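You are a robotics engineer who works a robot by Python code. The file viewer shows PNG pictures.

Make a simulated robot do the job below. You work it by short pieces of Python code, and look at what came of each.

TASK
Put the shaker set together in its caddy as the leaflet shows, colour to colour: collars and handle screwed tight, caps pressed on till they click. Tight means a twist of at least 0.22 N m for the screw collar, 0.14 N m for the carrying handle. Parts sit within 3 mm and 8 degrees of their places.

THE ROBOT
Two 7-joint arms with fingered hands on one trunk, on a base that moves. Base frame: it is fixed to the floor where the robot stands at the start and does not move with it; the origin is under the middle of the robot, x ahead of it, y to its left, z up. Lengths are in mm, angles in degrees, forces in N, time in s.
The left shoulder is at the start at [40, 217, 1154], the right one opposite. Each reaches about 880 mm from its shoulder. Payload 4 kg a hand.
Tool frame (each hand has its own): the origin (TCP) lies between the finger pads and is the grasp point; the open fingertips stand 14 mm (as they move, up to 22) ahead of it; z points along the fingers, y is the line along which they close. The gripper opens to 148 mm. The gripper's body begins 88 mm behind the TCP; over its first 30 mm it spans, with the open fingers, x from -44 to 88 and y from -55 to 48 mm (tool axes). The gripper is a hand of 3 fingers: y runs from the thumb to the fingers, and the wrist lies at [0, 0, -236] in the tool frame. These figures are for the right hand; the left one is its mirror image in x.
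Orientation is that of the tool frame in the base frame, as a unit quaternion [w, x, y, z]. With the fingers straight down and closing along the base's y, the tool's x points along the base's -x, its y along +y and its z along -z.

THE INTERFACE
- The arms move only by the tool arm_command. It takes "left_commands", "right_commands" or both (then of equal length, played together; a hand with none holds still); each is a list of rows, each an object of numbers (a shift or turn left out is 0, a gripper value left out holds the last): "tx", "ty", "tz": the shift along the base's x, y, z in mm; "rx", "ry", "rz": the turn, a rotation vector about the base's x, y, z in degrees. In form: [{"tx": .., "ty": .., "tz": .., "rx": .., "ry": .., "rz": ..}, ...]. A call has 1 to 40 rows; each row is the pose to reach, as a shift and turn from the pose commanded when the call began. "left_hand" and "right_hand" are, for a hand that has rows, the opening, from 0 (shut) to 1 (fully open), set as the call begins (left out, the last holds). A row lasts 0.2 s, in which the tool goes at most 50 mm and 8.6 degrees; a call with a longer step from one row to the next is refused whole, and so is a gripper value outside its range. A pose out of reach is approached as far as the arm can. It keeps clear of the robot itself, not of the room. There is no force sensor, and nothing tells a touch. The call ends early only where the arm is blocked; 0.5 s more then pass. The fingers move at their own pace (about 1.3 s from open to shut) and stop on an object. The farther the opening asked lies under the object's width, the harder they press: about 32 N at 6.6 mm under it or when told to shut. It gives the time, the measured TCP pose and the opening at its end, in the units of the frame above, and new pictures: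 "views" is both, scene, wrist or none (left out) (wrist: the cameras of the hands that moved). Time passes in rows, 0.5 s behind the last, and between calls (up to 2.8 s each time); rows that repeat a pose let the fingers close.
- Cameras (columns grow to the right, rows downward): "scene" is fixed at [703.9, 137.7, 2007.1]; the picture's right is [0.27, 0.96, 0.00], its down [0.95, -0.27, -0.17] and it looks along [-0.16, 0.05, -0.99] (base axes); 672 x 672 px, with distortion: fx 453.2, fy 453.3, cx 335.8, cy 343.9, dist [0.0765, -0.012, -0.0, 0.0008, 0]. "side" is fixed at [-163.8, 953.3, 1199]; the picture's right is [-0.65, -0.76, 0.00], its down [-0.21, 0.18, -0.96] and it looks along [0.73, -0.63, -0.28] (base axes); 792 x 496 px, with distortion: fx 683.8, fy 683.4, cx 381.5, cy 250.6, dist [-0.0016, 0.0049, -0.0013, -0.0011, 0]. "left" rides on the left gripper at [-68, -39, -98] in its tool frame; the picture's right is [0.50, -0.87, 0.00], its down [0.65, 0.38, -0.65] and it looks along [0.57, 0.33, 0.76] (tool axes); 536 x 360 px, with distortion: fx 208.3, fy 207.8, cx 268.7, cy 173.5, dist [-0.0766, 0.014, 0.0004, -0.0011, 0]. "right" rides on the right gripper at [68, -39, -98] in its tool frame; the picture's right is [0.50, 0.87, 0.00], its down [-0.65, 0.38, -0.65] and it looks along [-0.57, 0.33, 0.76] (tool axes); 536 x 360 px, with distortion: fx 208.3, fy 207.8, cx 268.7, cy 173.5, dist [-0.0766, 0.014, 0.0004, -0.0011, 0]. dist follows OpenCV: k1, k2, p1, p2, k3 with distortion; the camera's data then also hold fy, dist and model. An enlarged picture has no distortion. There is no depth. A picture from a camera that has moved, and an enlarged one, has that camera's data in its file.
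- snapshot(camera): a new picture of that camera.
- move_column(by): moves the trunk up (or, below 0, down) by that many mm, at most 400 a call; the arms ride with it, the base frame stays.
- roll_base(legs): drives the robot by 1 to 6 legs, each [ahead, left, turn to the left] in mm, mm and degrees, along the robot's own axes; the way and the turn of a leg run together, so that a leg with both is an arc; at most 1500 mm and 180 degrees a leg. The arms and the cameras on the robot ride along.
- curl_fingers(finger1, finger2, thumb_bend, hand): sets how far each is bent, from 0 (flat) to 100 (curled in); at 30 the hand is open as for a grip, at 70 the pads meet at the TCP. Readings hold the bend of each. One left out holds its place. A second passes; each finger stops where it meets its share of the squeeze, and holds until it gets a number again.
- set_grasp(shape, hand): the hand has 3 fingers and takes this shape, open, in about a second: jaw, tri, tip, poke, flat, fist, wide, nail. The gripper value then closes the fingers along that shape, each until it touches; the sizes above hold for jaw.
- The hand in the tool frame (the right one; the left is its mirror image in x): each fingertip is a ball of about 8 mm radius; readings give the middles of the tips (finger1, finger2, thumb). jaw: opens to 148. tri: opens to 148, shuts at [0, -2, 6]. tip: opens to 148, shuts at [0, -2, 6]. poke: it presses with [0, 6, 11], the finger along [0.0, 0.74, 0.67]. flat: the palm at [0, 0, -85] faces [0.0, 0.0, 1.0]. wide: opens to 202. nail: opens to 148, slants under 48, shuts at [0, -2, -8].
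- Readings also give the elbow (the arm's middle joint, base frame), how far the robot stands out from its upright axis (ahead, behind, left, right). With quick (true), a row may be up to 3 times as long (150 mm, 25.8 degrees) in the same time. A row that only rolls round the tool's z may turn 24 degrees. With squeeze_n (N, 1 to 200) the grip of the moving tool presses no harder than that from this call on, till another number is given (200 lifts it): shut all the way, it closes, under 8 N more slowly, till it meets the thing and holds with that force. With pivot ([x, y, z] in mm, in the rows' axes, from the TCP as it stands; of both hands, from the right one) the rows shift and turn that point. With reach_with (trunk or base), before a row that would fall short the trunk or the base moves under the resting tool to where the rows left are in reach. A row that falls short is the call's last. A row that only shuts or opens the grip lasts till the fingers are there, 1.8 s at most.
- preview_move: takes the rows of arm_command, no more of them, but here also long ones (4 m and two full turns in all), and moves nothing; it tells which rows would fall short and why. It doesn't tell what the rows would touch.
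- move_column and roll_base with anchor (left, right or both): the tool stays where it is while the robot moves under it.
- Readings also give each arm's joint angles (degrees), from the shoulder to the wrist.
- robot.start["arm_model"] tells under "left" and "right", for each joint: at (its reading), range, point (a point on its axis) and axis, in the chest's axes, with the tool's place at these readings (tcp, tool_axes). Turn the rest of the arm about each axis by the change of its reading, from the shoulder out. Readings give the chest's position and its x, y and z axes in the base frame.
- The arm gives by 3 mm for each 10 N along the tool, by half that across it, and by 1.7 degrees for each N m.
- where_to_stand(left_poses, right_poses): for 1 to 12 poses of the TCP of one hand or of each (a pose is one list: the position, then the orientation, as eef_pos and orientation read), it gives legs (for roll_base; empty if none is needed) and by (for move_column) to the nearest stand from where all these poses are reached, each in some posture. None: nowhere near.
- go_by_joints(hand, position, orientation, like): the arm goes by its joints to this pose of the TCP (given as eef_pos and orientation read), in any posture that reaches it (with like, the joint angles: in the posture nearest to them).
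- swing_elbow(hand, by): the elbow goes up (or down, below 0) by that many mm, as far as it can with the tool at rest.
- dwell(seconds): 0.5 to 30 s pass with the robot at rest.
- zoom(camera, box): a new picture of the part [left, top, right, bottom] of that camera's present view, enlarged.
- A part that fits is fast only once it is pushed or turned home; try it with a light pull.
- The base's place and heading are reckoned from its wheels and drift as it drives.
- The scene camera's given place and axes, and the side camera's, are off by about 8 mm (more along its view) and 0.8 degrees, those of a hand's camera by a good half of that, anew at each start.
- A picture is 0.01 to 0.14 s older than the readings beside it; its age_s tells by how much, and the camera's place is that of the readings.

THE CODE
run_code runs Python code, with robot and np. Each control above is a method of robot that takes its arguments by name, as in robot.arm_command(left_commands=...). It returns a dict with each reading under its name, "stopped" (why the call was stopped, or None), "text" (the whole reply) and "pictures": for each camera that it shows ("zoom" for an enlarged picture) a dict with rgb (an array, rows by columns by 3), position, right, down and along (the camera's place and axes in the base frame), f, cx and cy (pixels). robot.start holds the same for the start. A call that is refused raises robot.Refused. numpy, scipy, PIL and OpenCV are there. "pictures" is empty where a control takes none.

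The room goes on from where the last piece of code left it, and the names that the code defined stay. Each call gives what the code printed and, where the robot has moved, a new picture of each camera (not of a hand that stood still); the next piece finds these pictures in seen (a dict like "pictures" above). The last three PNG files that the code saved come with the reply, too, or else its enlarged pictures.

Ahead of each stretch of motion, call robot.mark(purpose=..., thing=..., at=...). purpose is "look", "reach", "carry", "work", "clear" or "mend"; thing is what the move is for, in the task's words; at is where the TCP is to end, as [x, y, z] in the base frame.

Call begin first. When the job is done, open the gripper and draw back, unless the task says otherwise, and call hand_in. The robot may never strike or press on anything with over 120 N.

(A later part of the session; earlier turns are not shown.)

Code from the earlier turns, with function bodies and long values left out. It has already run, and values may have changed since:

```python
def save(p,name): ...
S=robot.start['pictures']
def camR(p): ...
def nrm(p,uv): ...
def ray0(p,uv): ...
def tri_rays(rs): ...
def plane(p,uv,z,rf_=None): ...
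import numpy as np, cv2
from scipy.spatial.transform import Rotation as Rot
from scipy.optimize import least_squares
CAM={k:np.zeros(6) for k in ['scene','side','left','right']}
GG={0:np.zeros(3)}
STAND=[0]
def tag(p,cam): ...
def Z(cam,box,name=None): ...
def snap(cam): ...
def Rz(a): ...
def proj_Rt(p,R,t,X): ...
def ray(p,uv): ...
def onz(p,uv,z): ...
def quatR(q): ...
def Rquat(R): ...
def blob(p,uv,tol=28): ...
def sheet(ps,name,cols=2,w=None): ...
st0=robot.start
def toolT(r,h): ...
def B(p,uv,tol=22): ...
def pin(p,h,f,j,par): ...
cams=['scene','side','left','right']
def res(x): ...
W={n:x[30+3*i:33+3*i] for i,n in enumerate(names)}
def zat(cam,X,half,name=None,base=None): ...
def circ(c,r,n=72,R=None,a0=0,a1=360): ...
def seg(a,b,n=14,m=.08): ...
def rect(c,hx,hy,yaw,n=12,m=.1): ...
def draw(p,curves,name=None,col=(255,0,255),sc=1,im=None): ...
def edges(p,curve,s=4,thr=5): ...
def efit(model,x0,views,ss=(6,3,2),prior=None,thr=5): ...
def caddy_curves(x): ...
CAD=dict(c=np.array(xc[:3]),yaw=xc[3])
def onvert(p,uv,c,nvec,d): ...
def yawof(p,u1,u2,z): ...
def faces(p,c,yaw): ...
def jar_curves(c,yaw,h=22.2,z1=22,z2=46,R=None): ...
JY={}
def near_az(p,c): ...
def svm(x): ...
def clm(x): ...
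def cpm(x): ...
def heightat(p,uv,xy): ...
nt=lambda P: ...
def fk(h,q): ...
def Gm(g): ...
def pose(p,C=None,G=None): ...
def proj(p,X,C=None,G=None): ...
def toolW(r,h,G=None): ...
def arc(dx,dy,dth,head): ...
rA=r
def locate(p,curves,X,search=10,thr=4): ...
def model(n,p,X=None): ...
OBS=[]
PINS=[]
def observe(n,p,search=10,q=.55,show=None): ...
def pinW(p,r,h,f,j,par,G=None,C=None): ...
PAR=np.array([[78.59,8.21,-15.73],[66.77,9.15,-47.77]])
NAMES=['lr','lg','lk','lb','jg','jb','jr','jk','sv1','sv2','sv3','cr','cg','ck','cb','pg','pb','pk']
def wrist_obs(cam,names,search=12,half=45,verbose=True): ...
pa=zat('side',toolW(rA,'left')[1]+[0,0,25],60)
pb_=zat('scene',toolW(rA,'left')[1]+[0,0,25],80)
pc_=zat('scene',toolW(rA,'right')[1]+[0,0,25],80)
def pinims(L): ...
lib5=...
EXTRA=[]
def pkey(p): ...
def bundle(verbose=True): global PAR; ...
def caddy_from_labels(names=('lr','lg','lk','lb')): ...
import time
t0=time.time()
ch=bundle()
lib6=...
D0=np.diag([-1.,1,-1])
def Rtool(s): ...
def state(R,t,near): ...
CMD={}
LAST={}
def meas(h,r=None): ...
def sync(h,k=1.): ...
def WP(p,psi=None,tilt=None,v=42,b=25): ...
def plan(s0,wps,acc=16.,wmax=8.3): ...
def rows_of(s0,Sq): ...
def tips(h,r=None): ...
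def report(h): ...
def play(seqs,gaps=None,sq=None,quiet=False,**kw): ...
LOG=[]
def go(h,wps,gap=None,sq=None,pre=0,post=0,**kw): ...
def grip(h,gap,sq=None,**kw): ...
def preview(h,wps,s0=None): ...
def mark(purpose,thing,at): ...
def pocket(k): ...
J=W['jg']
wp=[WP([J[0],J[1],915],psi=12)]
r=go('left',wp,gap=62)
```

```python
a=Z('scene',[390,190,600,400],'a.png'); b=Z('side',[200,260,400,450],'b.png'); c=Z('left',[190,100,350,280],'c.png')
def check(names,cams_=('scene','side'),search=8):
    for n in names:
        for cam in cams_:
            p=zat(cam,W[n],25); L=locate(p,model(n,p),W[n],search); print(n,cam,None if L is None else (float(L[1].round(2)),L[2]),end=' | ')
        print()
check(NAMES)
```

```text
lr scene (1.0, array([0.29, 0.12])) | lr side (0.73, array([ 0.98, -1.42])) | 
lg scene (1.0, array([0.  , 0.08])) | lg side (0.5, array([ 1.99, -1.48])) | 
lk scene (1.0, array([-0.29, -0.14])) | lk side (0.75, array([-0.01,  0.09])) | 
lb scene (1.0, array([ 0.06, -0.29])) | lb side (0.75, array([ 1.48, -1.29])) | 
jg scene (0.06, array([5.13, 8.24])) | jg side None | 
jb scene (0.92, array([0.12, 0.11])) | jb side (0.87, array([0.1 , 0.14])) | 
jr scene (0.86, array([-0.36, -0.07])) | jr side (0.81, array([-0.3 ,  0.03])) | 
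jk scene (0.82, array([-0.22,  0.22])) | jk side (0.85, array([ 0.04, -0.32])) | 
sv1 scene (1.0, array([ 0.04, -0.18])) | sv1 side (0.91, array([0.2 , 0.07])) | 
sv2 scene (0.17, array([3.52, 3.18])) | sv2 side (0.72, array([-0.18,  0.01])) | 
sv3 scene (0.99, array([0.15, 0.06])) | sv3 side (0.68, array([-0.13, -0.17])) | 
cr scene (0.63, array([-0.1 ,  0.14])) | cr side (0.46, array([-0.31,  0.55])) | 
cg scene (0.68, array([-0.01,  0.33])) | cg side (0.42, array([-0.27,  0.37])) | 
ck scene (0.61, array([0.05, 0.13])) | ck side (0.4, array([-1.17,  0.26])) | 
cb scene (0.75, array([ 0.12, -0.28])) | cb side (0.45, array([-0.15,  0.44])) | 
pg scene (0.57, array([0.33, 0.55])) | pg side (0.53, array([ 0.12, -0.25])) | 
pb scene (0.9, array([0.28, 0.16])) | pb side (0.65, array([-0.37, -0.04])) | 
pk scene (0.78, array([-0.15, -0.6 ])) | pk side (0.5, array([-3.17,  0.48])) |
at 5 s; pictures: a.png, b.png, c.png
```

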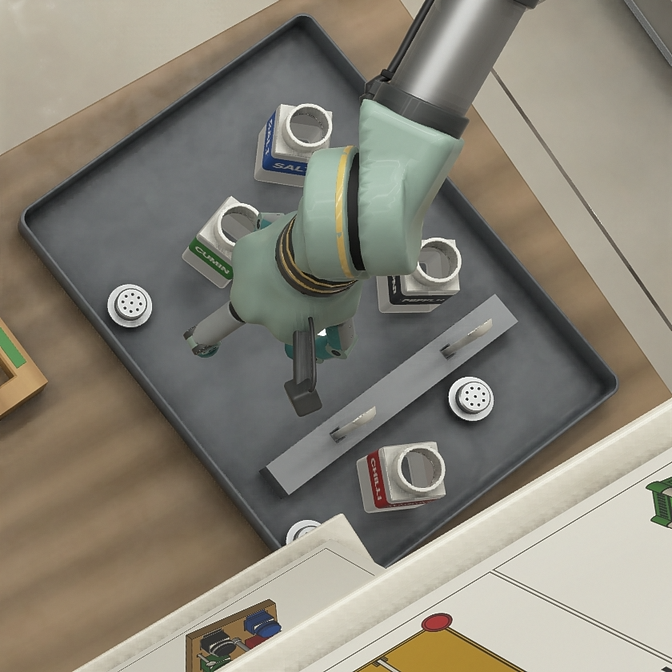

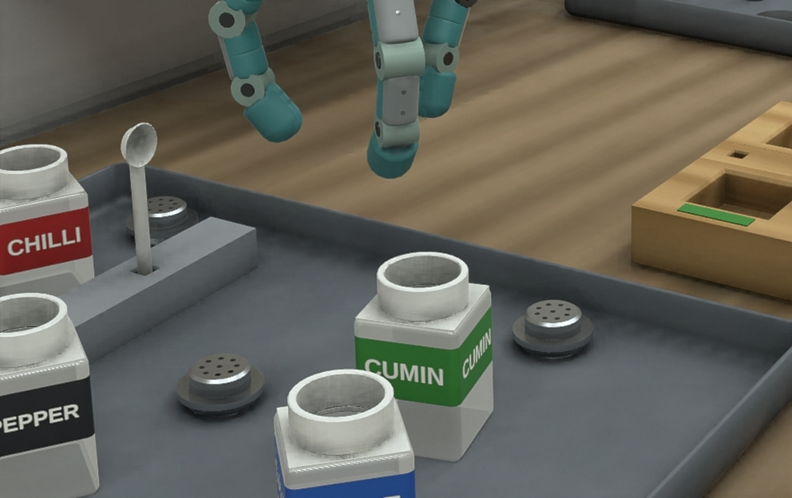

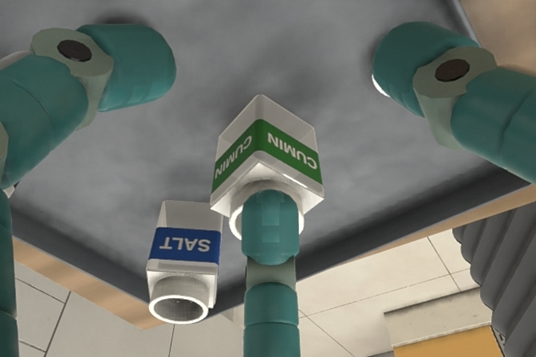

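```python
def retire(n):
    k=0
    while n+'_%d'%k in W: k+=1
    m=n+'_%d'%k; W[m]=W[n].copy()
    for i,(a,p,uv) in enumerate(OBS):
        if a==n: OBS[i]=(m,p,uv)
retire('jg')
X=onz(b,(422,270),877.1); print(X,onz(a,(240,222),877.1))
y0=yawof(b,(357,316),(450,327),863); print(y0)
def fit_jar(X,y0,ps,ss=(8,4,2,2)):
    vs=[(p,[0,1]+[2+2*i+j for i in faces(p,X,y0) for j in (0,1)]) for p in ps]
    x,e,k=efit(lambda x:jar_curves(x[:3],x[3],22.8,21.8,47.8),[*X,y0],vs,ss=ss,prior=[9,9,1,9]); return x,e,k
ps=[zat('side',X-[0,0,30],50),zat('scene',X-[0,0,20],50),c]
x,e,k=fit_jar(X,y0,ps); print(x,e,k); W['jg']=x[:3]; JY['jg']=x[3]
sheet([draw(p,jar_curves(x[:3],x[3],22.8,21.8,47.8)) for p in ps],'a.png')
for n in ['jb','jr','jk']:
    x,e,k=fit_jar(W[n],JY[n],[zat('side',W[n]-[0,0,30],50),zat('scene',W[n]-[0,0,20],50)],(4,2,2)); print(n,x,e,JY[n]); JY[n]=x[3]
o=wrist_obs('left',['lg','jb','sv3','lr'],14,30)
# postures
def chestT(r=None,dz=0):
    r=r or LAST['r']; A,b_=Gm(GG[STAND[0]]); return A@np.array(r['chest axes']).T,A@np.array(r['chest position'])+b_+[0,0,dz]
def ik_family(h,s,ch,q0,elev=None):
    Rc,tc=ch; Rt=Rc.T@Rtool(s); tt=Rc.T@(np.array(s[:3])-tc)
    def f(q):
        R,t,P=fk(h,q); return np.r_[t-tt,200*Rot.from_matrix(R@Rt.T).as_rotvec(),(q-q0)*.01,([] if elev is None else [(P[3][2]-elev)*.2])]
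    so=least_squares(f,q0); return so.x,np.linalg.norm(so.fun[:6]),fk(h,so.x)[2][3]
q0=np.array(LAST['r']['left_joint angles'])
for dz in (0,-100):
  for nm,P in [('jr',W['jr']),('sv3',W['sv3']),('sv4',W['sv4']),('sv1',W['sv1']),('jb',W['jb']),('pb',pocket('b')+[0,0,45]),('pk',pocket('k')+[0,0,45])]:
    q,e,el=ik_family('left',[*P,0,0,0],chestT(dz=dz),q0); print(dz,nm,q.round(0),round(e,1),el.round(0))
```

```text
[407.78 565.98 877.1 ] [404.27 566.97 877.1 ]
35.34931672492064
[406.78 566.32 876.89  33.94] 0.2642448826415201 504
jb [340.35 648.5  877.02  65.14] 0.2508347474713448 65.12655183800432
jr [636.97 640.22 877.07  80.5 ] 0.27492544518487116 80.42460257922558
jk [478.65 711.55 877.08  74.7 ] 0.2522917244617475 75.05527119500016
lg left None | jb left (0.79, array([3.35, 0.95])) | sv3 left (0.81, array([ 5.08, -2.41])) | lr left None | 
0 jr [ -69.  129.   30.   56.  -73.   76. -110.] 0.0 [272. 489.  63.]
0 sv3 [ -75.  120.   30.   53.  -70.   70. -120.] 0.0 [232. 524.  27.]
0 sv4 [ -80.  138.   35.   53.  -70.   70. -101.] 0.0 [318. 447.  28.]
0 sv1 [ -56.  124.   20.  124. -111.   54.  -34.] 0.0 [225. 515.  97.]
0 jb [ -5. 125. -44. 126. -90.  38. -70.] 0.0 [ 73. 528. 191.]
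0 pb [-63. 164.  46. 124. -99.  55.   2.] 0.0 [362. 296. 147.]
0 pk [-62. 160.  40. 109. -86.  54. -23.] 0.0 [355. 323. 145.]
-100 jr [ -57.  131.   25.   55.  -75.   89. -116.] 0.0 [259. 483. 116.]
-100 sv3 [ -57.  120.   22.   56.  -77.   82. -122.] 0.0 [213. 526.  84.]
-100 sv4 [ -66.  138.   31.   57.  -73.   80. -103.] 0.0 [302. 451.  91.]
-100 sv1 [-35. 124.  15. 127. -97.  64. -47.] 0.0 [180. 514. 159.]
-100 jb [ 13. 132. -42. 126. -79.  58. -88.] 0.0 [  7. 502. 229.]
-100 pb [-46. 164.  47. 123. -77.  57. -14.] 0.0 [307. 298. 233.]
-100 pk [-50. 159.  42. 108. -75.  64. -35.] 0.0 [316. 331. 208.]
at 5 s; pictures: a.png
```

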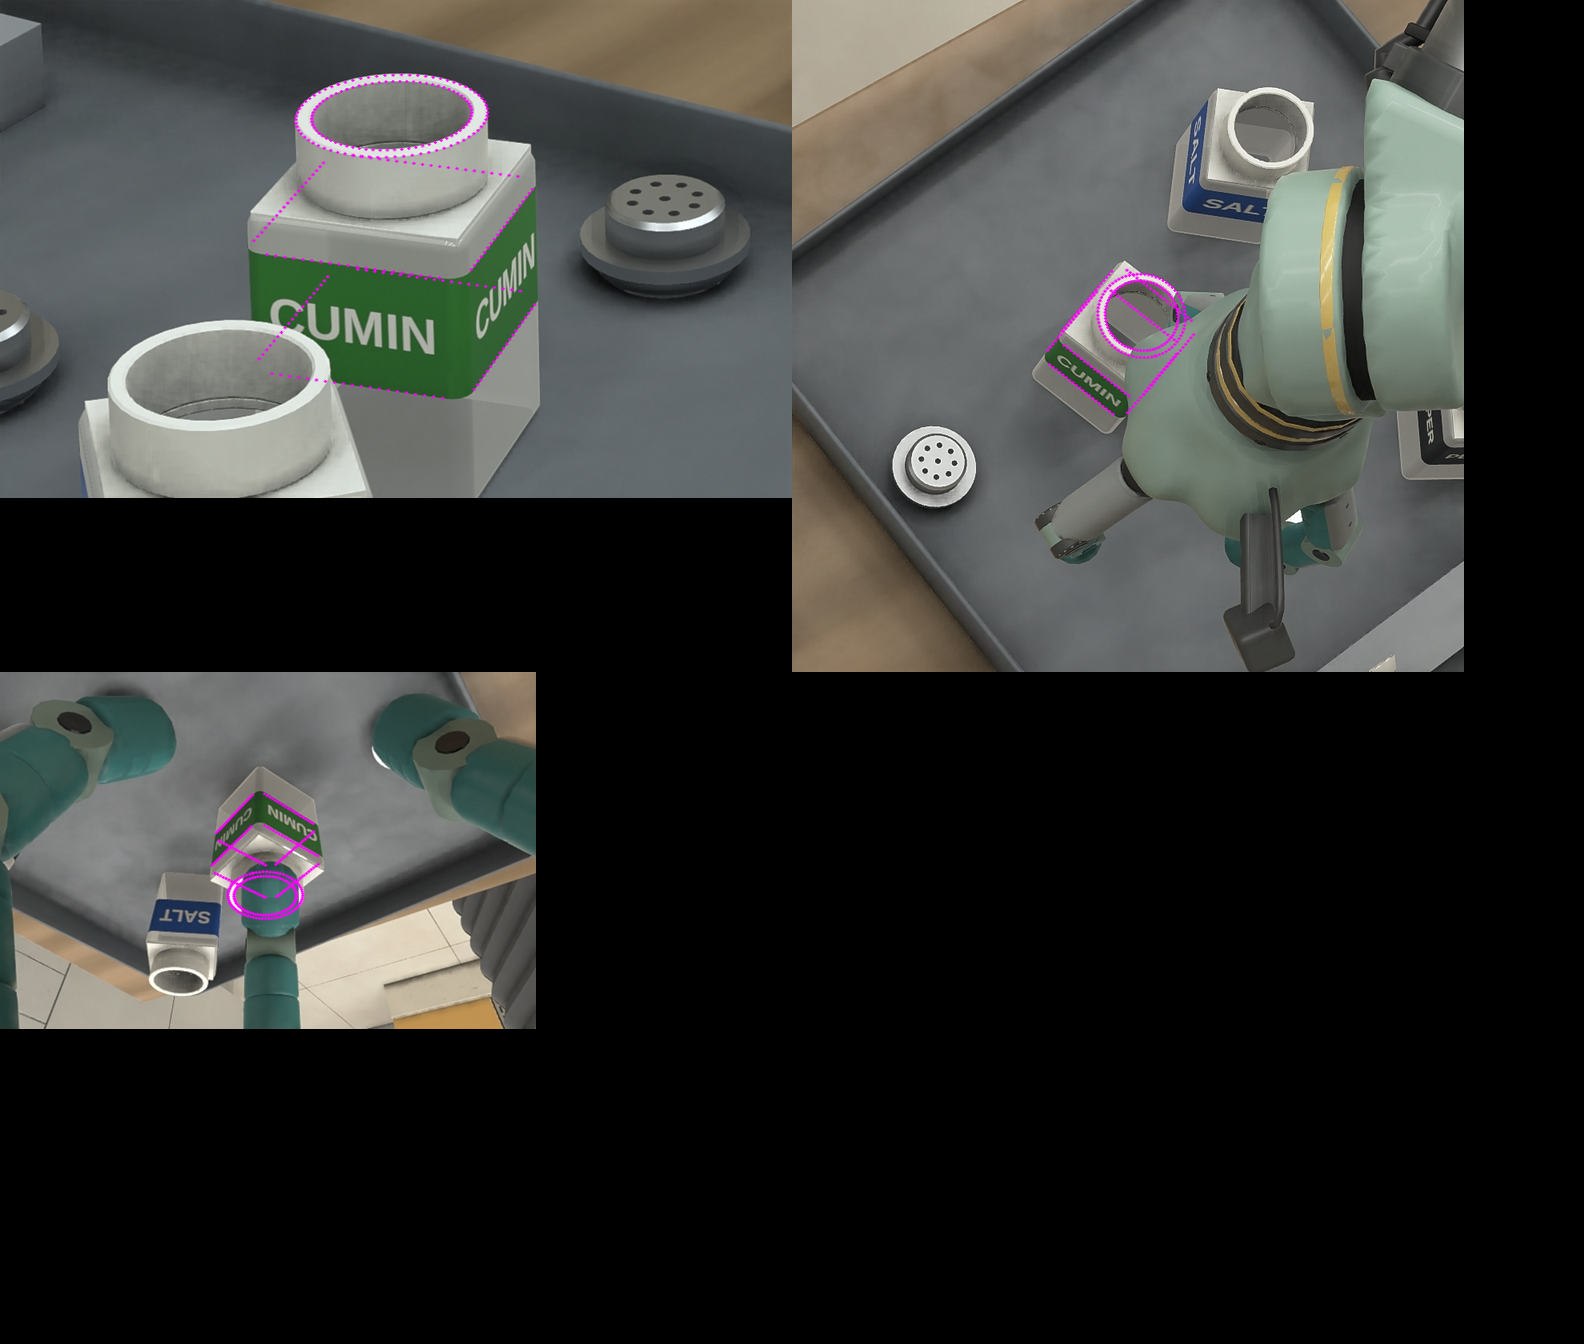

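```python
def pv(h,pts,psi=None,dz=0):
    s0=CMD[h]; Sq=[np.r_[np.array(p[:3],float)+[0,0,dz],(p[3] if len(p)>3 else s0[3]),(p[4:6] if len(p)>4 else (0,0))] for p in pts]
    r=robot.preview_move(**{h+'_commands':rows_of(s0,Sq)}); return r['text'].split('\n')[0]
def tour(src,dst,zs,zd,zc):
    return [[*src[:2],zc],[*src[:2],zs],[*src[:2],zc],[*dst[:2],zc],[*dst[:2],zd],[*dst[:2],zc]]
for dz in (0,60,100,140,180):
    print(dz)
    print('  jars',pv('left',sum([tour(W['j'+k],pocket(k),878,878,970) for k in 'grk'],[]),dz=dz))
    print('  jars',pv('left',sum([tour(W['j'+k],pocket(k),878,878,970) for k in 'b'],[])+tour(W['sv1'],pocket('g'),818,890,930)+tour(W['sv2'],pocket('r'),818,890,930),dz=dz))
    print('  sv',pv('left',tour(W['sv3'],pocket('k'),818,890,930)+tour(W['sv4'],pocket('b'),818,890,930),dz=dz))
```

```text
0
  jars left hand would fall short: row 16, 17, 18 (row 16: joint 1, 2 at its end (1 is at the shoulder); short by 12.0 mm and 0.0 degrees; another posture of the arm reaches the last pose; with reach_with the robot looks for a place from which the rows are in reach)
  jars left hand would fall short: row 4, 5, 6 (row 4: joint 1, 2 at its end (1 is at the shoulder); short by 35.0 mm and 0.0 degrees; another posture of the arm reaches the last pose; with reach_with the robot looks for a place from which the rows are in reach)
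  sv left hand would fall short: row 2, 4, 5, 6, 8, 9, 10, 11, 12 (row 2: joint 1 at its end (1 is at the shoulder); short by 17.0 mm and 0.0 degrees; another posture of the arm reaches the last pose; with reach_with the robot looks for a place from which the rows are in reach)
60
  jars left hand would fall short: row 16, 17, 18 (row 16: joint 1, 2 at its end (1 is at the shoulder); short by 4.0 mm and 0.0 degrees; another posture of the arm reaches the last pose; with reach_with the robot looks for a place from which the rows are in reach)
  jars left hand would fall short: row 4, 5, 6 (row 4: joint 1, 2 at its end (1 is at the shoulder); short by 29.0 mm and 0.0 degrees; another posture of the arm reaches the last pose; with reach_with the robot looks for a place from which the rows are in reach)
  sv left hand would fall short: row 4, 5, 6, 10, 11, 12 (row 4: joint 1, 2 at its end (1 is at the shoulder); short by 8.0 mm and 0.0 degrees; another posture of the arm reaches the last pose; with reach_with the robot looks for a place from which the rows are in reach)
100
  jars left hand would fall short: row 16, 17, 18 (row 16: joint 1, 2 at its end (1 is at the shoulder); short by 4.0 mm and 0.0 degrees; another posture of the arm reaches the last pose; with reach_with the robot looks for a place from which the rows are in reach)
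  jars left hand would fall short: row 4, 5, 6 (row 4: joint 1, 2 at its end (1 is at the shoulder); short by 29.0 mm and 0.0 degrees; another posture of the arm reaches the last pose; with reach_with the robot looks for a place from which the rows are in reach)
  sv left hand would fall short: row 4, 5, 6, 10, 11, 12 (row 4: joint 1, 2 at its end (1 is at the shoulder); short by 4.0 mm and 0.0 degrees; another posture of the arm reaches the last pose; with reach_with the robot looks for a place from which the rows are in reach)
140
  jars left hand would fall short: row 16, 17, 18 (row 16: joint 2 at its end (1 is at the shoulder); short by 10.0 mm and 0.0 degrees; another posture of the arm reaches the last pose; with reach_with the robot looks for a place from which the rows are in reach)
  jars left hand would fall short: row 4, 5, 6 (row 4: joint 2 at its end (1 is at the shoulder); short by 34.0 mm and 1.0 degrees; another posture of the arm reaches the last pose; with reach_with the robot looks for a place from which the rows are in reach)
  sv left hand would fall short: row 4, 5, 6, 10, 11, 12 (row 4: joint 1, 2 at its end (1 is at the shoulder); short by 5.0 mm and 0.0 degrees; another posture of the arm reaches the last pose; with reach_with the robot looks for a place from which the rows are in reach)
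180
  jars left hand would fall short: row 16, 17, 18 (row 16: joint 2 at its end (1 is at the shoulder); short by 20.0 mm and 0.0 degrees; another posture of the arm reaches the last pose; with reach_with the robot looks for a place from which the rows are in reach)
  jars left hand would fall short: row 4, 5, 6 (row 4: joint 2 at its end (1 is at the shoulder); short by 38.0 mm and 1.0 degrees; another posture of the arm reaches the last pose; with reach_with the robot looks for a place from which the rows are in reach)
  sv left hand would fall short: row 4, 5, 6, 10, 11, 12 (row 4: joint 2 at its end (1 is at the shoulder); short by 12.0 mm and 0.0 degrees; another posture of the arm reaches the last pose; with reach_with the robot looks for a place from which the rows are in reach)
at 5 s; pictures: scene, side
```

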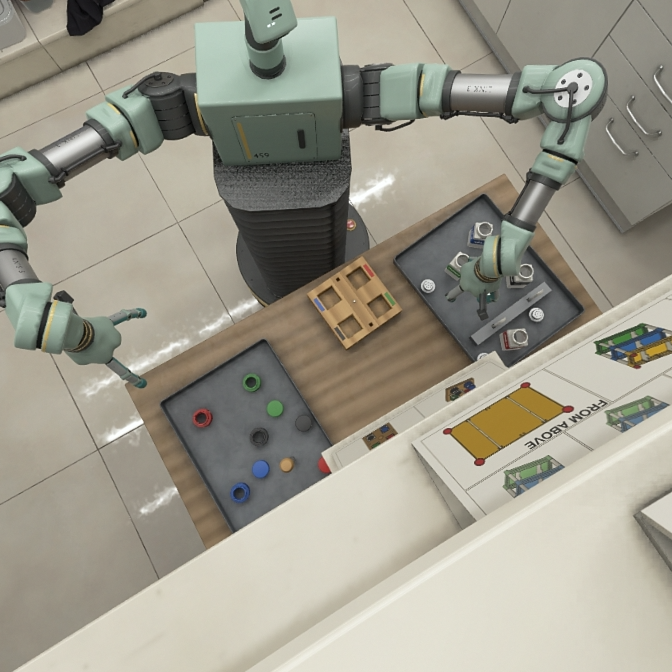

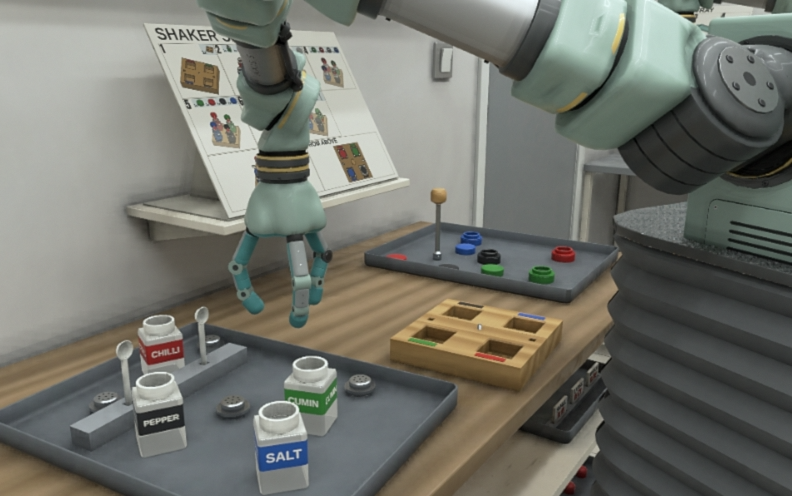

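```python
ch0=chestT()
J=W['jg']
def jpath(h,qa,qb,ch,n=21):
    o=[]
    for s in np.linspace(0,1,n):
        R,t,P=fk(h,qa+(qb-qa)*s); o.append(np.r_[ch[0]@t+ch[1],np.degrees(np.arccos(-(ch[0]@R)[2,2])),ch[0]@P[3]+ch[1]])
    return np.array(o)
for zs,ze in [(990,990),(1030,1000),(1060,1020)]:
  qa,e,el=ik_family('left',[450,555,zs,12,0,0],ch0,q0,elev=170); print('A',qa.round(0),round(e,1))
  for elev in (0,50,100):
    qb,e,el=ik_family('left',[J[0],J[1],ze,12,0,0],ch0,np.array([110,65,-100,120,-120,90,-60.]),elev=elev)
    P=jpath('left',qa,qb,ch0); print(' B',qb.round(0),round(e,1),'min',P.min(0).round(0),'max',P.max(0).round(0))
for nm,P in [('jr',W['jr']),('sv3',W['sv3']),('sv4',W['sv4']),('sv1',W['sv1']),('jb',W['jb']),('pb',pocket('b')+[0,0,45]),('pk',pocket('k')+[0,0,45])]:
    q,e,el=ik_family('left',[*P,0,0,0],ch0,np.array([110,45,-100,100,-120,90,-60.]),elev=60); print(nm,q.round(0),round(e,1),el.round(0))
```

```text
A [-15. 120.   4. 116. -91.  79. -62.] 0.0
code26:7: RuntimeWarning: invalid value encountered in arccos
  R,t,P=fk(h,qa+(qb-qa)*s); o.append(np.r_[ch[0]@t+ch[1],np.degrees(np.arccos(-(ch[0]@R)[2,2])),ch[0]@P[3]+ch[1]])
 B [  60.   87.  -44.  124. -130.  131.  -77.] 0.0 min [ 395.  555.  982.   nan  162.  697. 1154.] max [ 450.  610.  997.   nan  230.  759. 1323.]
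 B [ 176.   83. -167.  124. -117.  114.  -69.] 0.0 min [ 374.  537.  928.   nan  111.  697. 1144.] max [ 450.  629.  997.   nan  230.  768. 1323.]
 B [ 181.   74. -179.  124. -107.  100.  -64.] 0.0 min [ 384.  501.  915.   nan  124.  697. 1149.] max [ 450.  614.  993.   nan  230.  766. 1323.]
A [-11. 118.   9. 114. -92.  90. -66.] 0.0
 B [  61.   87.  -43.  123. -131.  135.  -79.] 0.0 min [ 394.  555.  997.   nan  161.  701. 1154.] max [ 450.  610. 1031.   nan  219.  759. 1323.]
 B [ 174.   83. -163.  123. -118.  117.  -70.] 0.0 min [ 377.  542.  951.   nan  113.  701. 1147.] max [ 450.  627. 1033.   nan  219.  767. 1323.]
 B [ 182.   75. -178.  123. -107.  102.  -65.] 0.0 min [ 387.  506.  938.   nan  125.  701. 1152.] max [ 450.  613. 1030.   nan  219.  766. 1323.]
A [-10. 118.  13. 112. -94.  98. -70.] 0.0
 B [  65.   85.  -42.  122. -135.  143.  -84.] 0.0 min [ 392.  555. 1016.   nan  160.  703. 1154.] max [ 450.  614. 1060.   nan  219.  759. 1323.]
 B [ 168.   83. -153.  122. -119.  123.  -73.] 0.0 min [ 378.  550.  976.   nan  116.  703. 1151.] max [ 450.  628. 1062.   nan  215.  767. 1323.]
 B [ 182.   75. -174.  122. -107.  108.  -68.] 0.0 min [ 389.  512.  962.   nan  125.  703. 1154.] max [ 450.  615. 1060.   nan  218.  766. 1323.]
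jr [ 110.   51. -148.   56.  -75.   77. -110.] 0.0 [270. 492.  60.]
sv3 [ 109.   46. -189.   53.  -22.   59. -136.] 0.3 [283. 481.  57.]
sv4 [ 105.   29. -180.   54.  -26.   59. -116.] 0.2 [351. 394.  58.]
sv1 [ 117.   64. -147.  124. -117.   66.  -39.] 0.0 [204. 536.  60.]
jb [  51.  107.  -71.  126. -115.   82.  -80.] 0.0 [-23. 573.  60.]
pb [ 102.   26. -113.  124. -115.   82.   -5.] 0.0 [372. 350.  60.]
pk [ 102.   31. -116.  109. -109.   81.  -27.] 0.0 [358. 381.  60.]
at 5 s; pictures: none, as the robot has not moved
```

```python
sync('left')
mark('reach','cumin (green) jar',J+[0,0,1])
go('left',[WP([455,553,985],psi=12,tilt=(0,0))])
qa=np.array(LAST['r']['left_joint angles']); ch0=chestT()
for elev in (0,-20,-40,-70):
    qb,e,el=ik_family('left',[J[0],J[1],965,12,0,0],ch0,np.array([70,80,-50,124,-130,130,-70.]),elev=elev)
    P=jpath('left',qa,qb,ch0); print(' B',qb.round(0),round(e,1),'min',np.nanmin(P,0).round(0),'max',np.nanmax(P,0).round(0))
```

```text
left t=6.0 at [454.78 552.62 981.6   12.23  -0.11  -0.01] err [-0.22 -0.38 -3.4   0.23 -0.11 -0.01] gap 61.4 tip r [39.61 38.25 39.41] z [5.6 6.1 6.9] q [-15.7, 119.2, 4.5, 116.6, -91.4, 78.8, -60.4] 
 B [  54.   88.  -43.  125. -128.  123.  -72.] 0.0 min [ 396.  553.  963.    0.  165.  698. 1154.] max [ 450.  606.  989.    1.  232.  759. 1320.]
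 B [  26.   85.  -12.  125. -133.  130.  -76.] 0.0 min [ 404.  553.  965.    0.  186.  698. 1134.] max [ 450.  593.  986.    2.  232.  755. 1320.]
 B [  21.   82.   -5.  125. -140.  138.  -81.] 0.0 min [ 405.  553.  965.    0.  190.  698. 1114.] max [ 450.  594.  986.    3.  232.  754. 1320.]
 B [  20.   76.    1.  125. -153.  153.  -93.] 0.0 min [ 405.  553.  965.    0.  192.  698. 1084.] max [ 450.  605.  986.    5.  232.  754. 1320.]
at 6 s; pictures: scene, left, side
```

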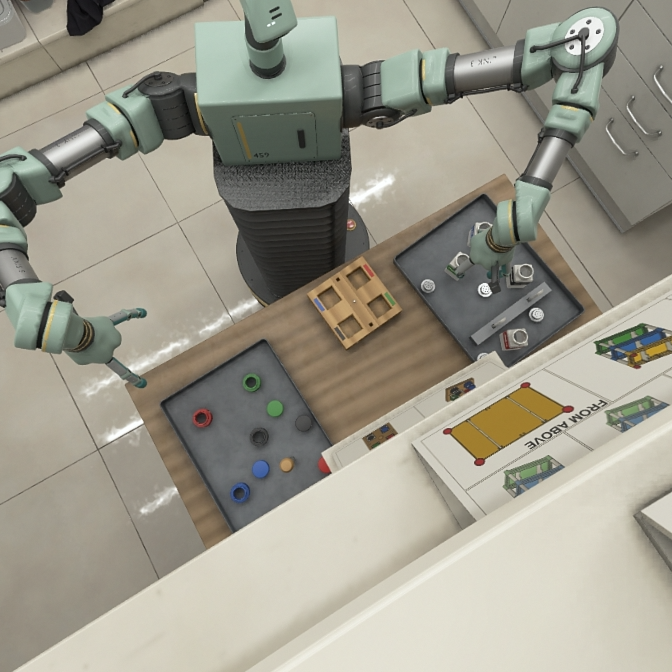

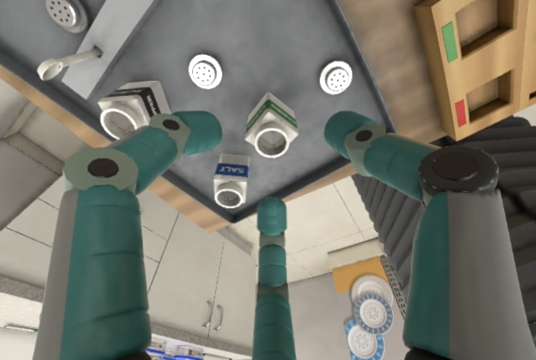

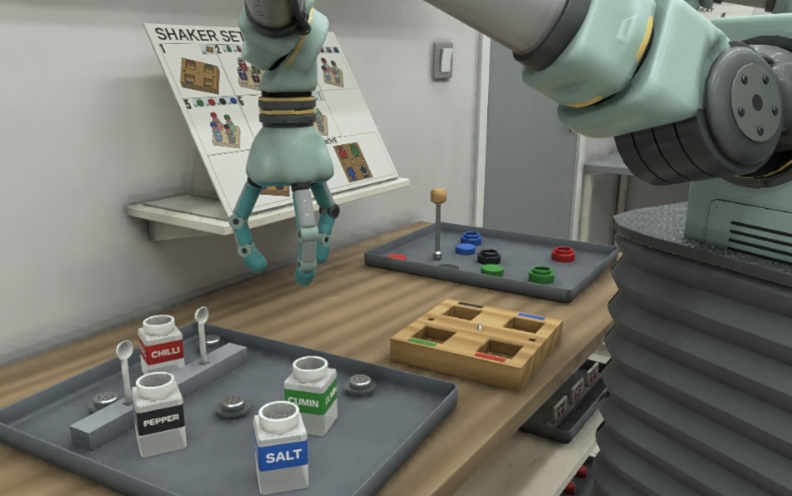

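```python
r=robot.snapshot(camera='left'); print(r.keys()); print(r['text'])
MOUNT={'left':np.array([-68,-39,-98.]),'right':np.array([68,-39,-98.])}
def mountRt(h):
    p=S[h]; R,t=toolT(st0,h); return R.T@p['R0'],R.T@(np.array(p['position'])-t)
print(mountRt('left'),mountRt('right'))
print(c['position'], LOG[0]['left_eef_pos']+quatR(LOG[0]['left_orientation'])@mountRt('left')[1])
print(r['pictures']['left']['position'], LOG[1]['left_eef_pos']+quatR(LOG[1]['left_orientation'])@mountRt('left')[1])
for cam in('scene','side'): print(observe('jg',zat(cam,W['jg'],25),5))
o=wrist_obs('left',['lg','lr','jg','jb','sv1','sv2','sv3'],14,30)
ch=bundle(); print({n:ch[n] for n in ['jg','jb','lg','sv1']})
```

```text
dict_keys(['stopped', 'text', 'taken', 'pictures'])
taken
(array([[ 0.5 ,  0.66,  0.56],
       [-0.87,  0.38,  0.32],
       [-0.  , -0.65,  0.76]]), array([-67.41, -38.41, -97.21])) (array([[ 0.5 , -0.66, -0.56],
       [ 0.87,  0.38,  0.33],
       [-0.  , -0.65,  0.76]]), array([ 66. , -40.2, -97.5]))
[ 570.2  509.1 1014.8] [ 569.36  510.34 1015.41]
[ 534.   526.3 1079.5] [ 531.87  527.07 1078.87]
(array([337.39, 332.63]), np.float64(0.5555555555555556), array([ 0.26, -0.43]))
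(array([396.62, 249.82]), np.float64(0.8680555555555556), array([-0.8 , -0.03]))
lg left (0.71, array([ 0.86, -5.18])) | lr left (0.96, array([ 1.11, -2.7 ])) | jg left None | jb left (0.56, array([-2.99, -4.26])) | sv1 left (0.95, array([-0.61, -5.02])) | sv2 left (0.94, array([-0.63, -6.34])) | 
scene [-6.75  5.06 -8.53 -0.25  0.33  0.19] +- [1.43 1.39 0.88 0.08 0.07 0.03]
side [ 2.05 -0.48 -1.19  0.27 -0.35 -0.06] +- [0.65 0.86 0.94 0.04 0.04 0.03]
left [-1.92 -2.91 11.48  0.08 -0.15  0.1 ] +- [0.27 0.53 0.58 0.1  0.09 0.07]
right [ 4.23 -0.42  2.57 -0.34  0.25  0.1 ] +- [0.32 0.57 0.63 0.1  0.09 0.08]
G {0: array([0., 0., 0.]), 1: array([-2.72,  1.92,  0.07])} PAR [ 78.63   8.25 -15.58  66.79   9.1  -47.67]
rms 0.4187743771752892 bad []
pose noise [0.6  0.5  0.62 0.06 0.07 0.06]
{'jg': array([0.08, 0.01, 0.14]), 'jb': array([ 0.27, -0.22, -0.04]), 'lg': array([ 0.21, -0.15,  0.01]), 'sv1': array([ 0.2 , -0.17, -0.03])}
at 6 s; pictures: 199_zoom.png, 200_zoom.png, 201_zoom.png
```

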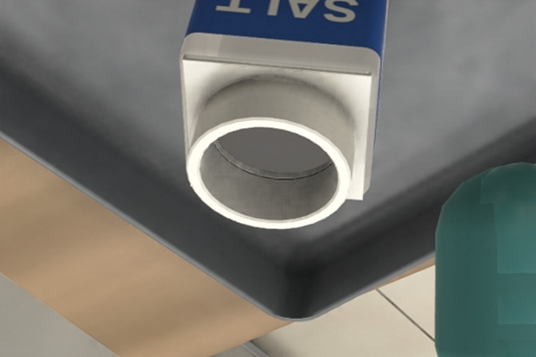

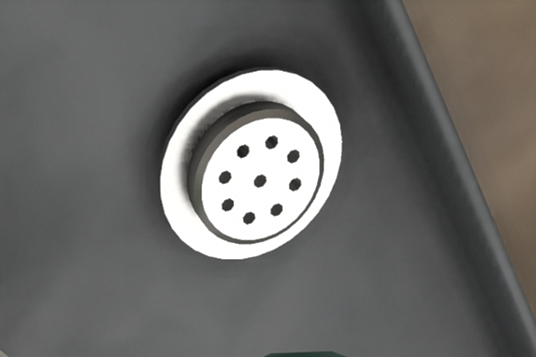

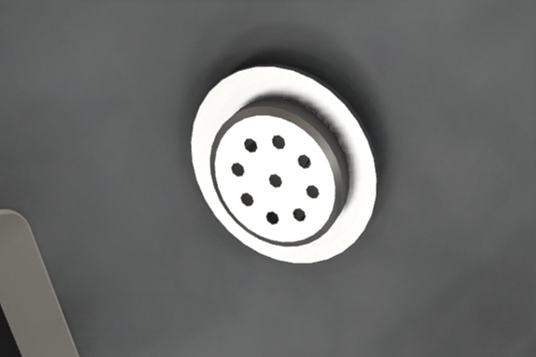

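```python
def by_joints(h,s,like):
    A,b=Gm(GG[STAND[0]]); s=np.array(s,float)
    r=robot.go_by_joints(hand=h,position=[float(x) for x in A.T@(s[:3]-b)],orientation=[float(x) for x in Rquat(A.T@Rtool(s))],like=[float(x) for x in like])
    r['stand']=STAND[0]; LAST['r']=r; LOG.append(r); CMD[h]=s; report(h); return r
J=W['jg']
r=by_joints('left',[J[0],J[1],965,12,0,0],[62,87,-51,125,-127,121,-71])
print(pv('left',sum([tour(W['j'+k],pocket(k),878,878,970) for k in 'grk'],[])))
print(pv('left',sum([tour(W['j'+k],pocket(k),878,878,970) for k in 'b'],[])+tour(W['sv1'],pocket('g'),818,890,930)+tour(W['sv2'],pocket('r'),818,890,930)))
print(pv('left',tour(W['sv3'],pocket('k'),818,890,930)+tour(W['sv4'],pocket('b'),818,890,930)))
check(['jg','jb'])
```

```text
left t=9.4 at [407.29 565.12 963.6   12.36  -0.02   0.23] err [ 0.43 -1.22 -1.4   0.36 -0.02  0.23] gap 61.4 tip r [39.61 38.25 39.41] z [5.6 6.1 6.9] q [45.4, 88.8, -35.0, 125.4, -127.1, 122.7, -71.6] 
every row is in reach
every row is in reach
every row is in reach
jg scene (0.8, array([-0.12,  0.14])) | jg side (0.88, array([-0.2 ,  0.23])) | 
jb scene (0.15, array([ 5.1 , -5.16])) | jb side (0.86, array([0.26, 0.21])) |
at 9 s; pictures: scene, left, side, 207_zoom.png, 208_zoom.png, 209_zoom.png
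```

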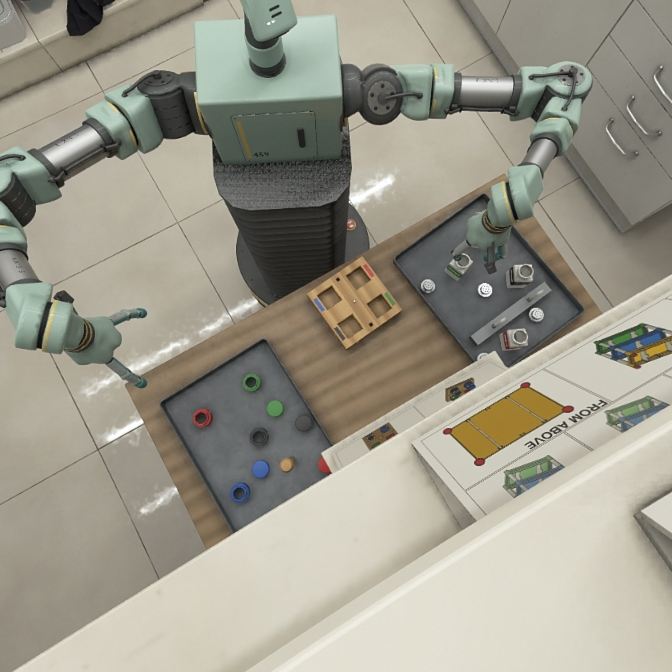

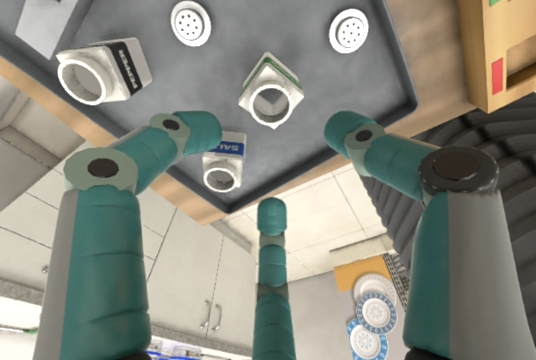

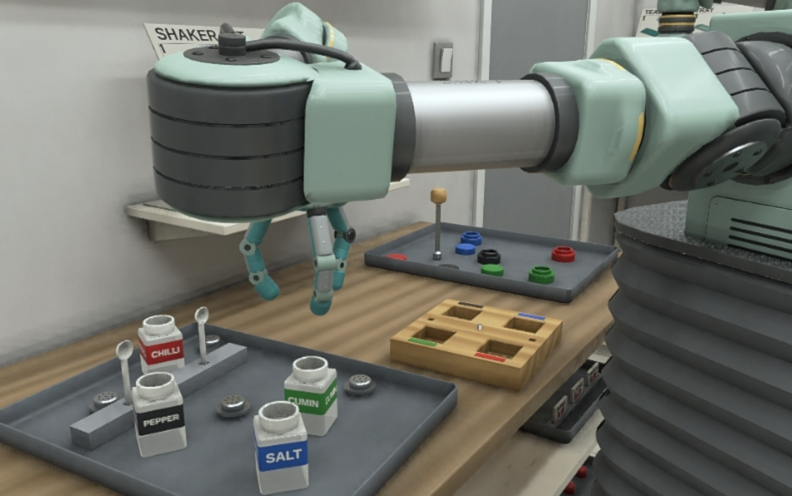

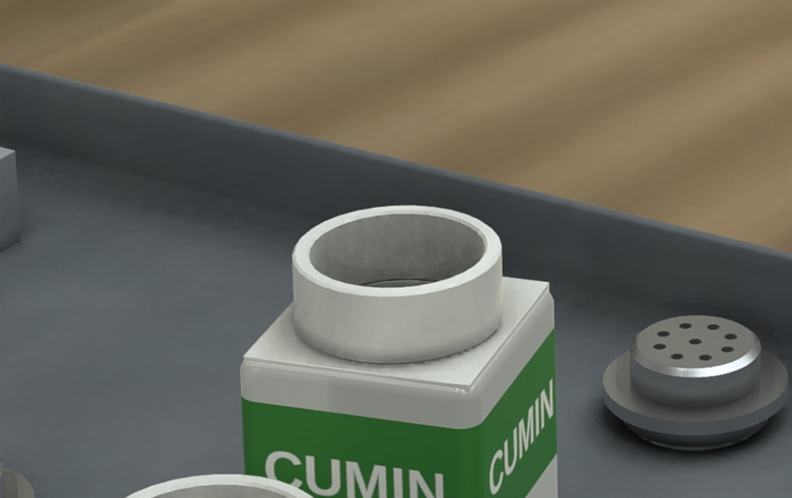

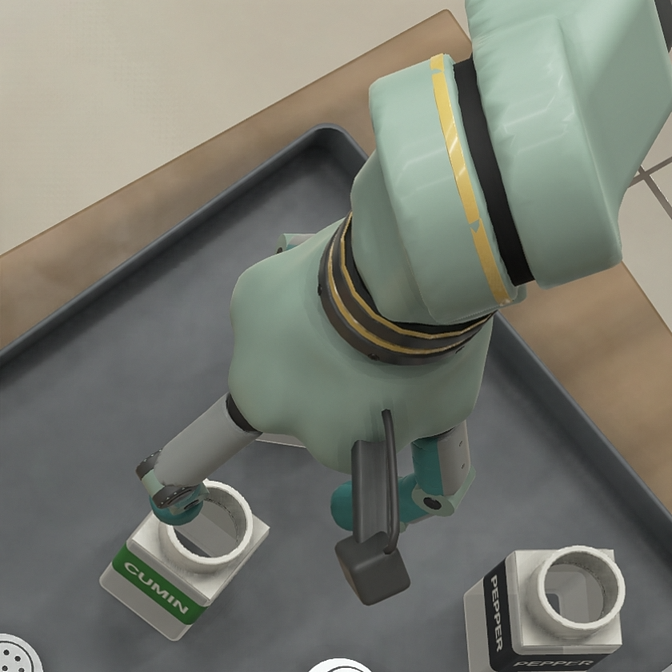

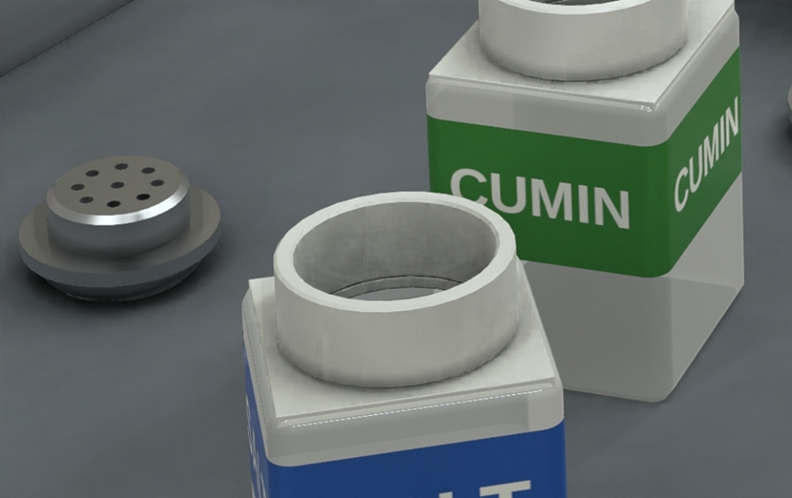

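```python
def blank():
    for n in 'xyz': pass
o=wrist_obs('left',['lr','jg','jk','sv1','sv2'],14,30)
def present(n,cams_=('side','scene'),q=.45,tol=1.5):
    """is the part still where it was measured? (mm off, across the view)"""
    for cam in cams_:
        p=zat(cam,W[n],30); L=locate(p,model(n,p),W[n],8 if cam in('side','scene') else 14)
        if L is not None and L[1]>q:
            d=L[2]*np.linalg.norm(W[n]-pose(p)[1])/p['f']; print('  seen',n,cam,float(L[1].round(2)),d)
            if np.linalg.norm(d)<tol: return True
    return False
go('left',[WP([J[0],J[1],900],v=35),WP([J[0],J[1],878],v=14)])
assert present('jg',('left','side','scene'),tol=2.5)
r=grip('left',0,sq=18)
print(tips('left'))
a=zat('side',J,45,'a.png'); b=zat('left',J,45,'b.png')
```

```text
lr left (0.85, array([-15.33,  -1.67])) | jg left (0.83, array([-9.82, -2.6 ])) | jk left (0.87, array([-6.61, -2.1 ])) | sv1 left (0.69, array([-10.5 ,   0.65])) | sv2 left (0.71, array([-8.08,  2.14])) | 
left t=10.8 at [407.09 566.62 877.7   12.36  -0.02   0.23] err [ 0.23  0.28 -0.3   0.36 -0.02  0.23] gap 61.4 tip r [39.61 38.25 39.41] z [5.6 6.1 6.9] q [34.8, 89.1, -43.0, 125.4, -126.5, 100.8, -60.7] 
  seen jg left 0.83 [-1.42 -0.54]
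left t=12.2 at [406.99 566.72 878.1   12.36  -0.02   0.23] err [ 0.13  0.38  0.1   0.36 -0.02  0.23] gap 36.5 tip r [28.53 29.25 26.7 ] z [5.7 6.9 6.6] q [34.9, 89.1, -43.0, 125.4, -126.5, 100.9, -60.7] 
[[-24.8  14.1   5.7]
 [ 25.4  14.5   6.9]
 [  0.2 -26.7   6.6]]
at 12 s; pictures: scene, left, side, a.png, b.png
```

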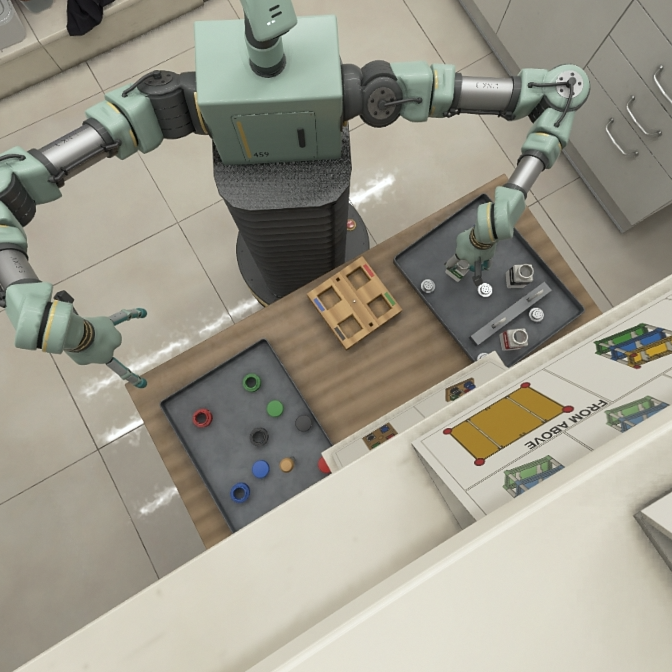

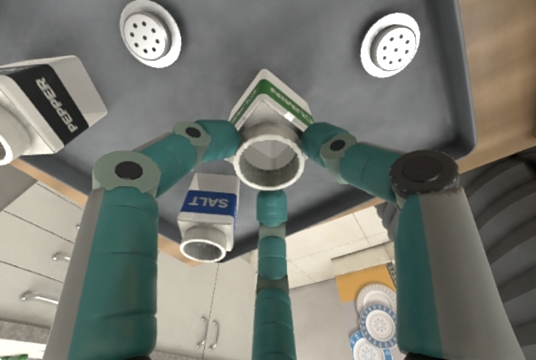

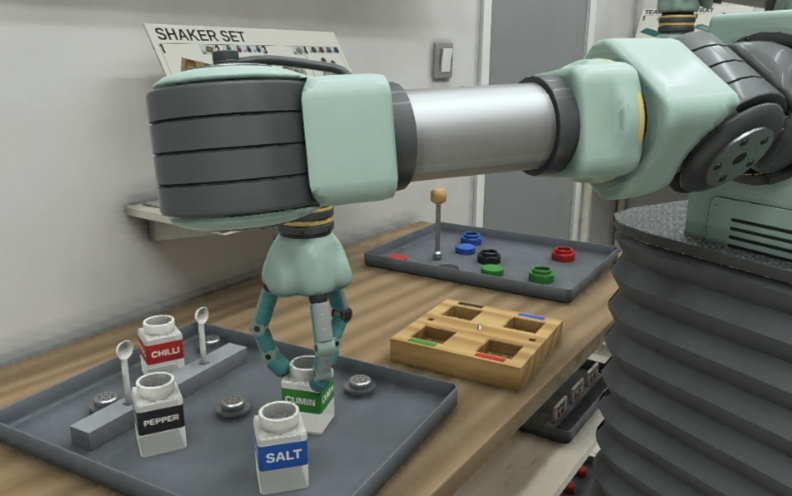

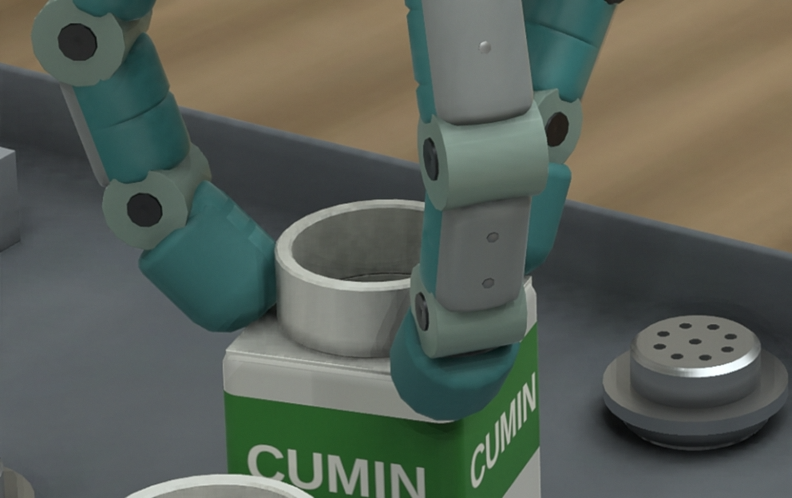

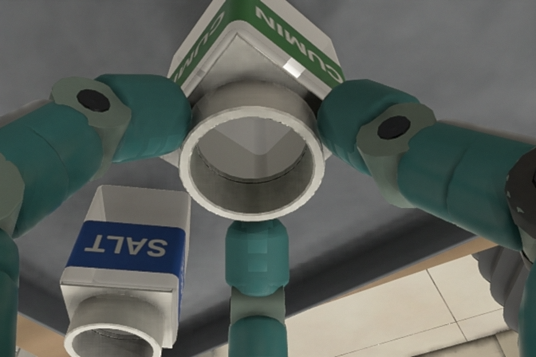

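```python
retire('jg')
def campose_fit(obs,prior=(2,2,2,.15,.15,.2)):
    p=obs[0][1]; R,t=pose(p)
    def f(e):
        R2=Rot.from_rotvec(np.radians(e[3:])).as_matrix()@R
        return np.r_[np.concatenate([(proj_Rt(q,R2,t+e[:3],W[n])[0]-uv)/np.hypot(.6,.25*q['f']/np.linalg.norm(W[n]-t)) for n,q,uv in obs]),e/np.array(prior)]
    so=least_squares(f,np.zeros(6),loss='soft_l1'); return so.x,np.abs(so.fun[:-6]).max()
o=wrist_obs('left',['jb','jk','sv1','sv2','lr','lg'],25,30)
o=wrist_obs('right',['lb','cr','cg','ck','cb','pg','pb','pk'],14,30)
grp={}
for ob in OBS:
    if ob[1]['cam'] in('left','right'): grp.setdefault(pkey(ob[1]),[]).append(ob)
for k,v in grp.items(): print(k[0],k[1],np.array(k[2:]),len(v),*campose_fit(v))
x,e,k=fit_jar(J+[1.5,2.5,0],JY['jg'],[a],(8,4,2)); print('side',x,e)
x,e,k=fit_jar(J,JY['jg'],[b],(10,6,3,2)); print('wrist',x,e)
draw(b,jar_curves(x[:3],x[3],22.8,21.8,47.8),'b.png',sc=2)
```

```text
jb left (0.87, array([-8.8 ,  1.27])) | sv1 left (0.65, array([-8.32,  2.98])) | sv2 left (0.65, array([-6.78,  2.9 ])) | 
lb right (1.0, array([ 2.38, -0.86])) | cr right None | cg right None | ck right None | cb right (0.62, array([-0.82,  0.68])) | pg right (0.57, array([-0.64, -0.18])) | pb right (0.58, array([-0.99,  0.13])) | pk right (0.85, array([0.34, 0.93])) | 
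left 0 [ 495.8  412.4 1157.9] 6 [-0.1  -0.25  0.98 -0.02  0.   -0.06] 0.3892523602426127
right 0 [ 460.8 -385.  1187.8] 10 [-0.24  0.42  0.53 -0.02  0.01 -0.07] 0.633553204386382
left 1 [ 581.5  497.  1157.5] 8 [ 0.25 -0.07 -0.16 -0.    0.04  0.07] 0.7649317101447272
right 1 [ 379.5 -274.3 1187.8] 7 [ 0.93 -0.31  0.37  0.01 -0.01  0.04] 0.5183973196481511
left 1 [ 570.2  509.1 1014.8] 2 [ 0.33  0.76 -0.12  0.03 -0.04  0.02] 0.0977879286133134
left 1 [ 534.   526.3 1079.5] 5 [-0.87 -0.25  0.36  0.03 -0.02  0.05] 0.457980383313238
left 1 [ 486.   541.1 1061.8] 5 [-0.72 -1.22  1.01 -0.13 -0.06  0.01] 1.7742663460135542
left 1 [485.3 541.7 974.5] 3 [-0.04 -1.61 -0.05  0.02 -0.01  0.03] 0.27998436657895465
right 1 [ 378.9 -276.  1188.4] 5 [ 0.48  0.95 -0.73 -0.03  0.   -0.02] 0.652827344695893
side [408.6  569.1  878.39  33.61] 0.27012633215154425
wrist [406.94 566.56 874.63  33.71] 0.3430082419384721
at 12 s; pictures: b.png
```

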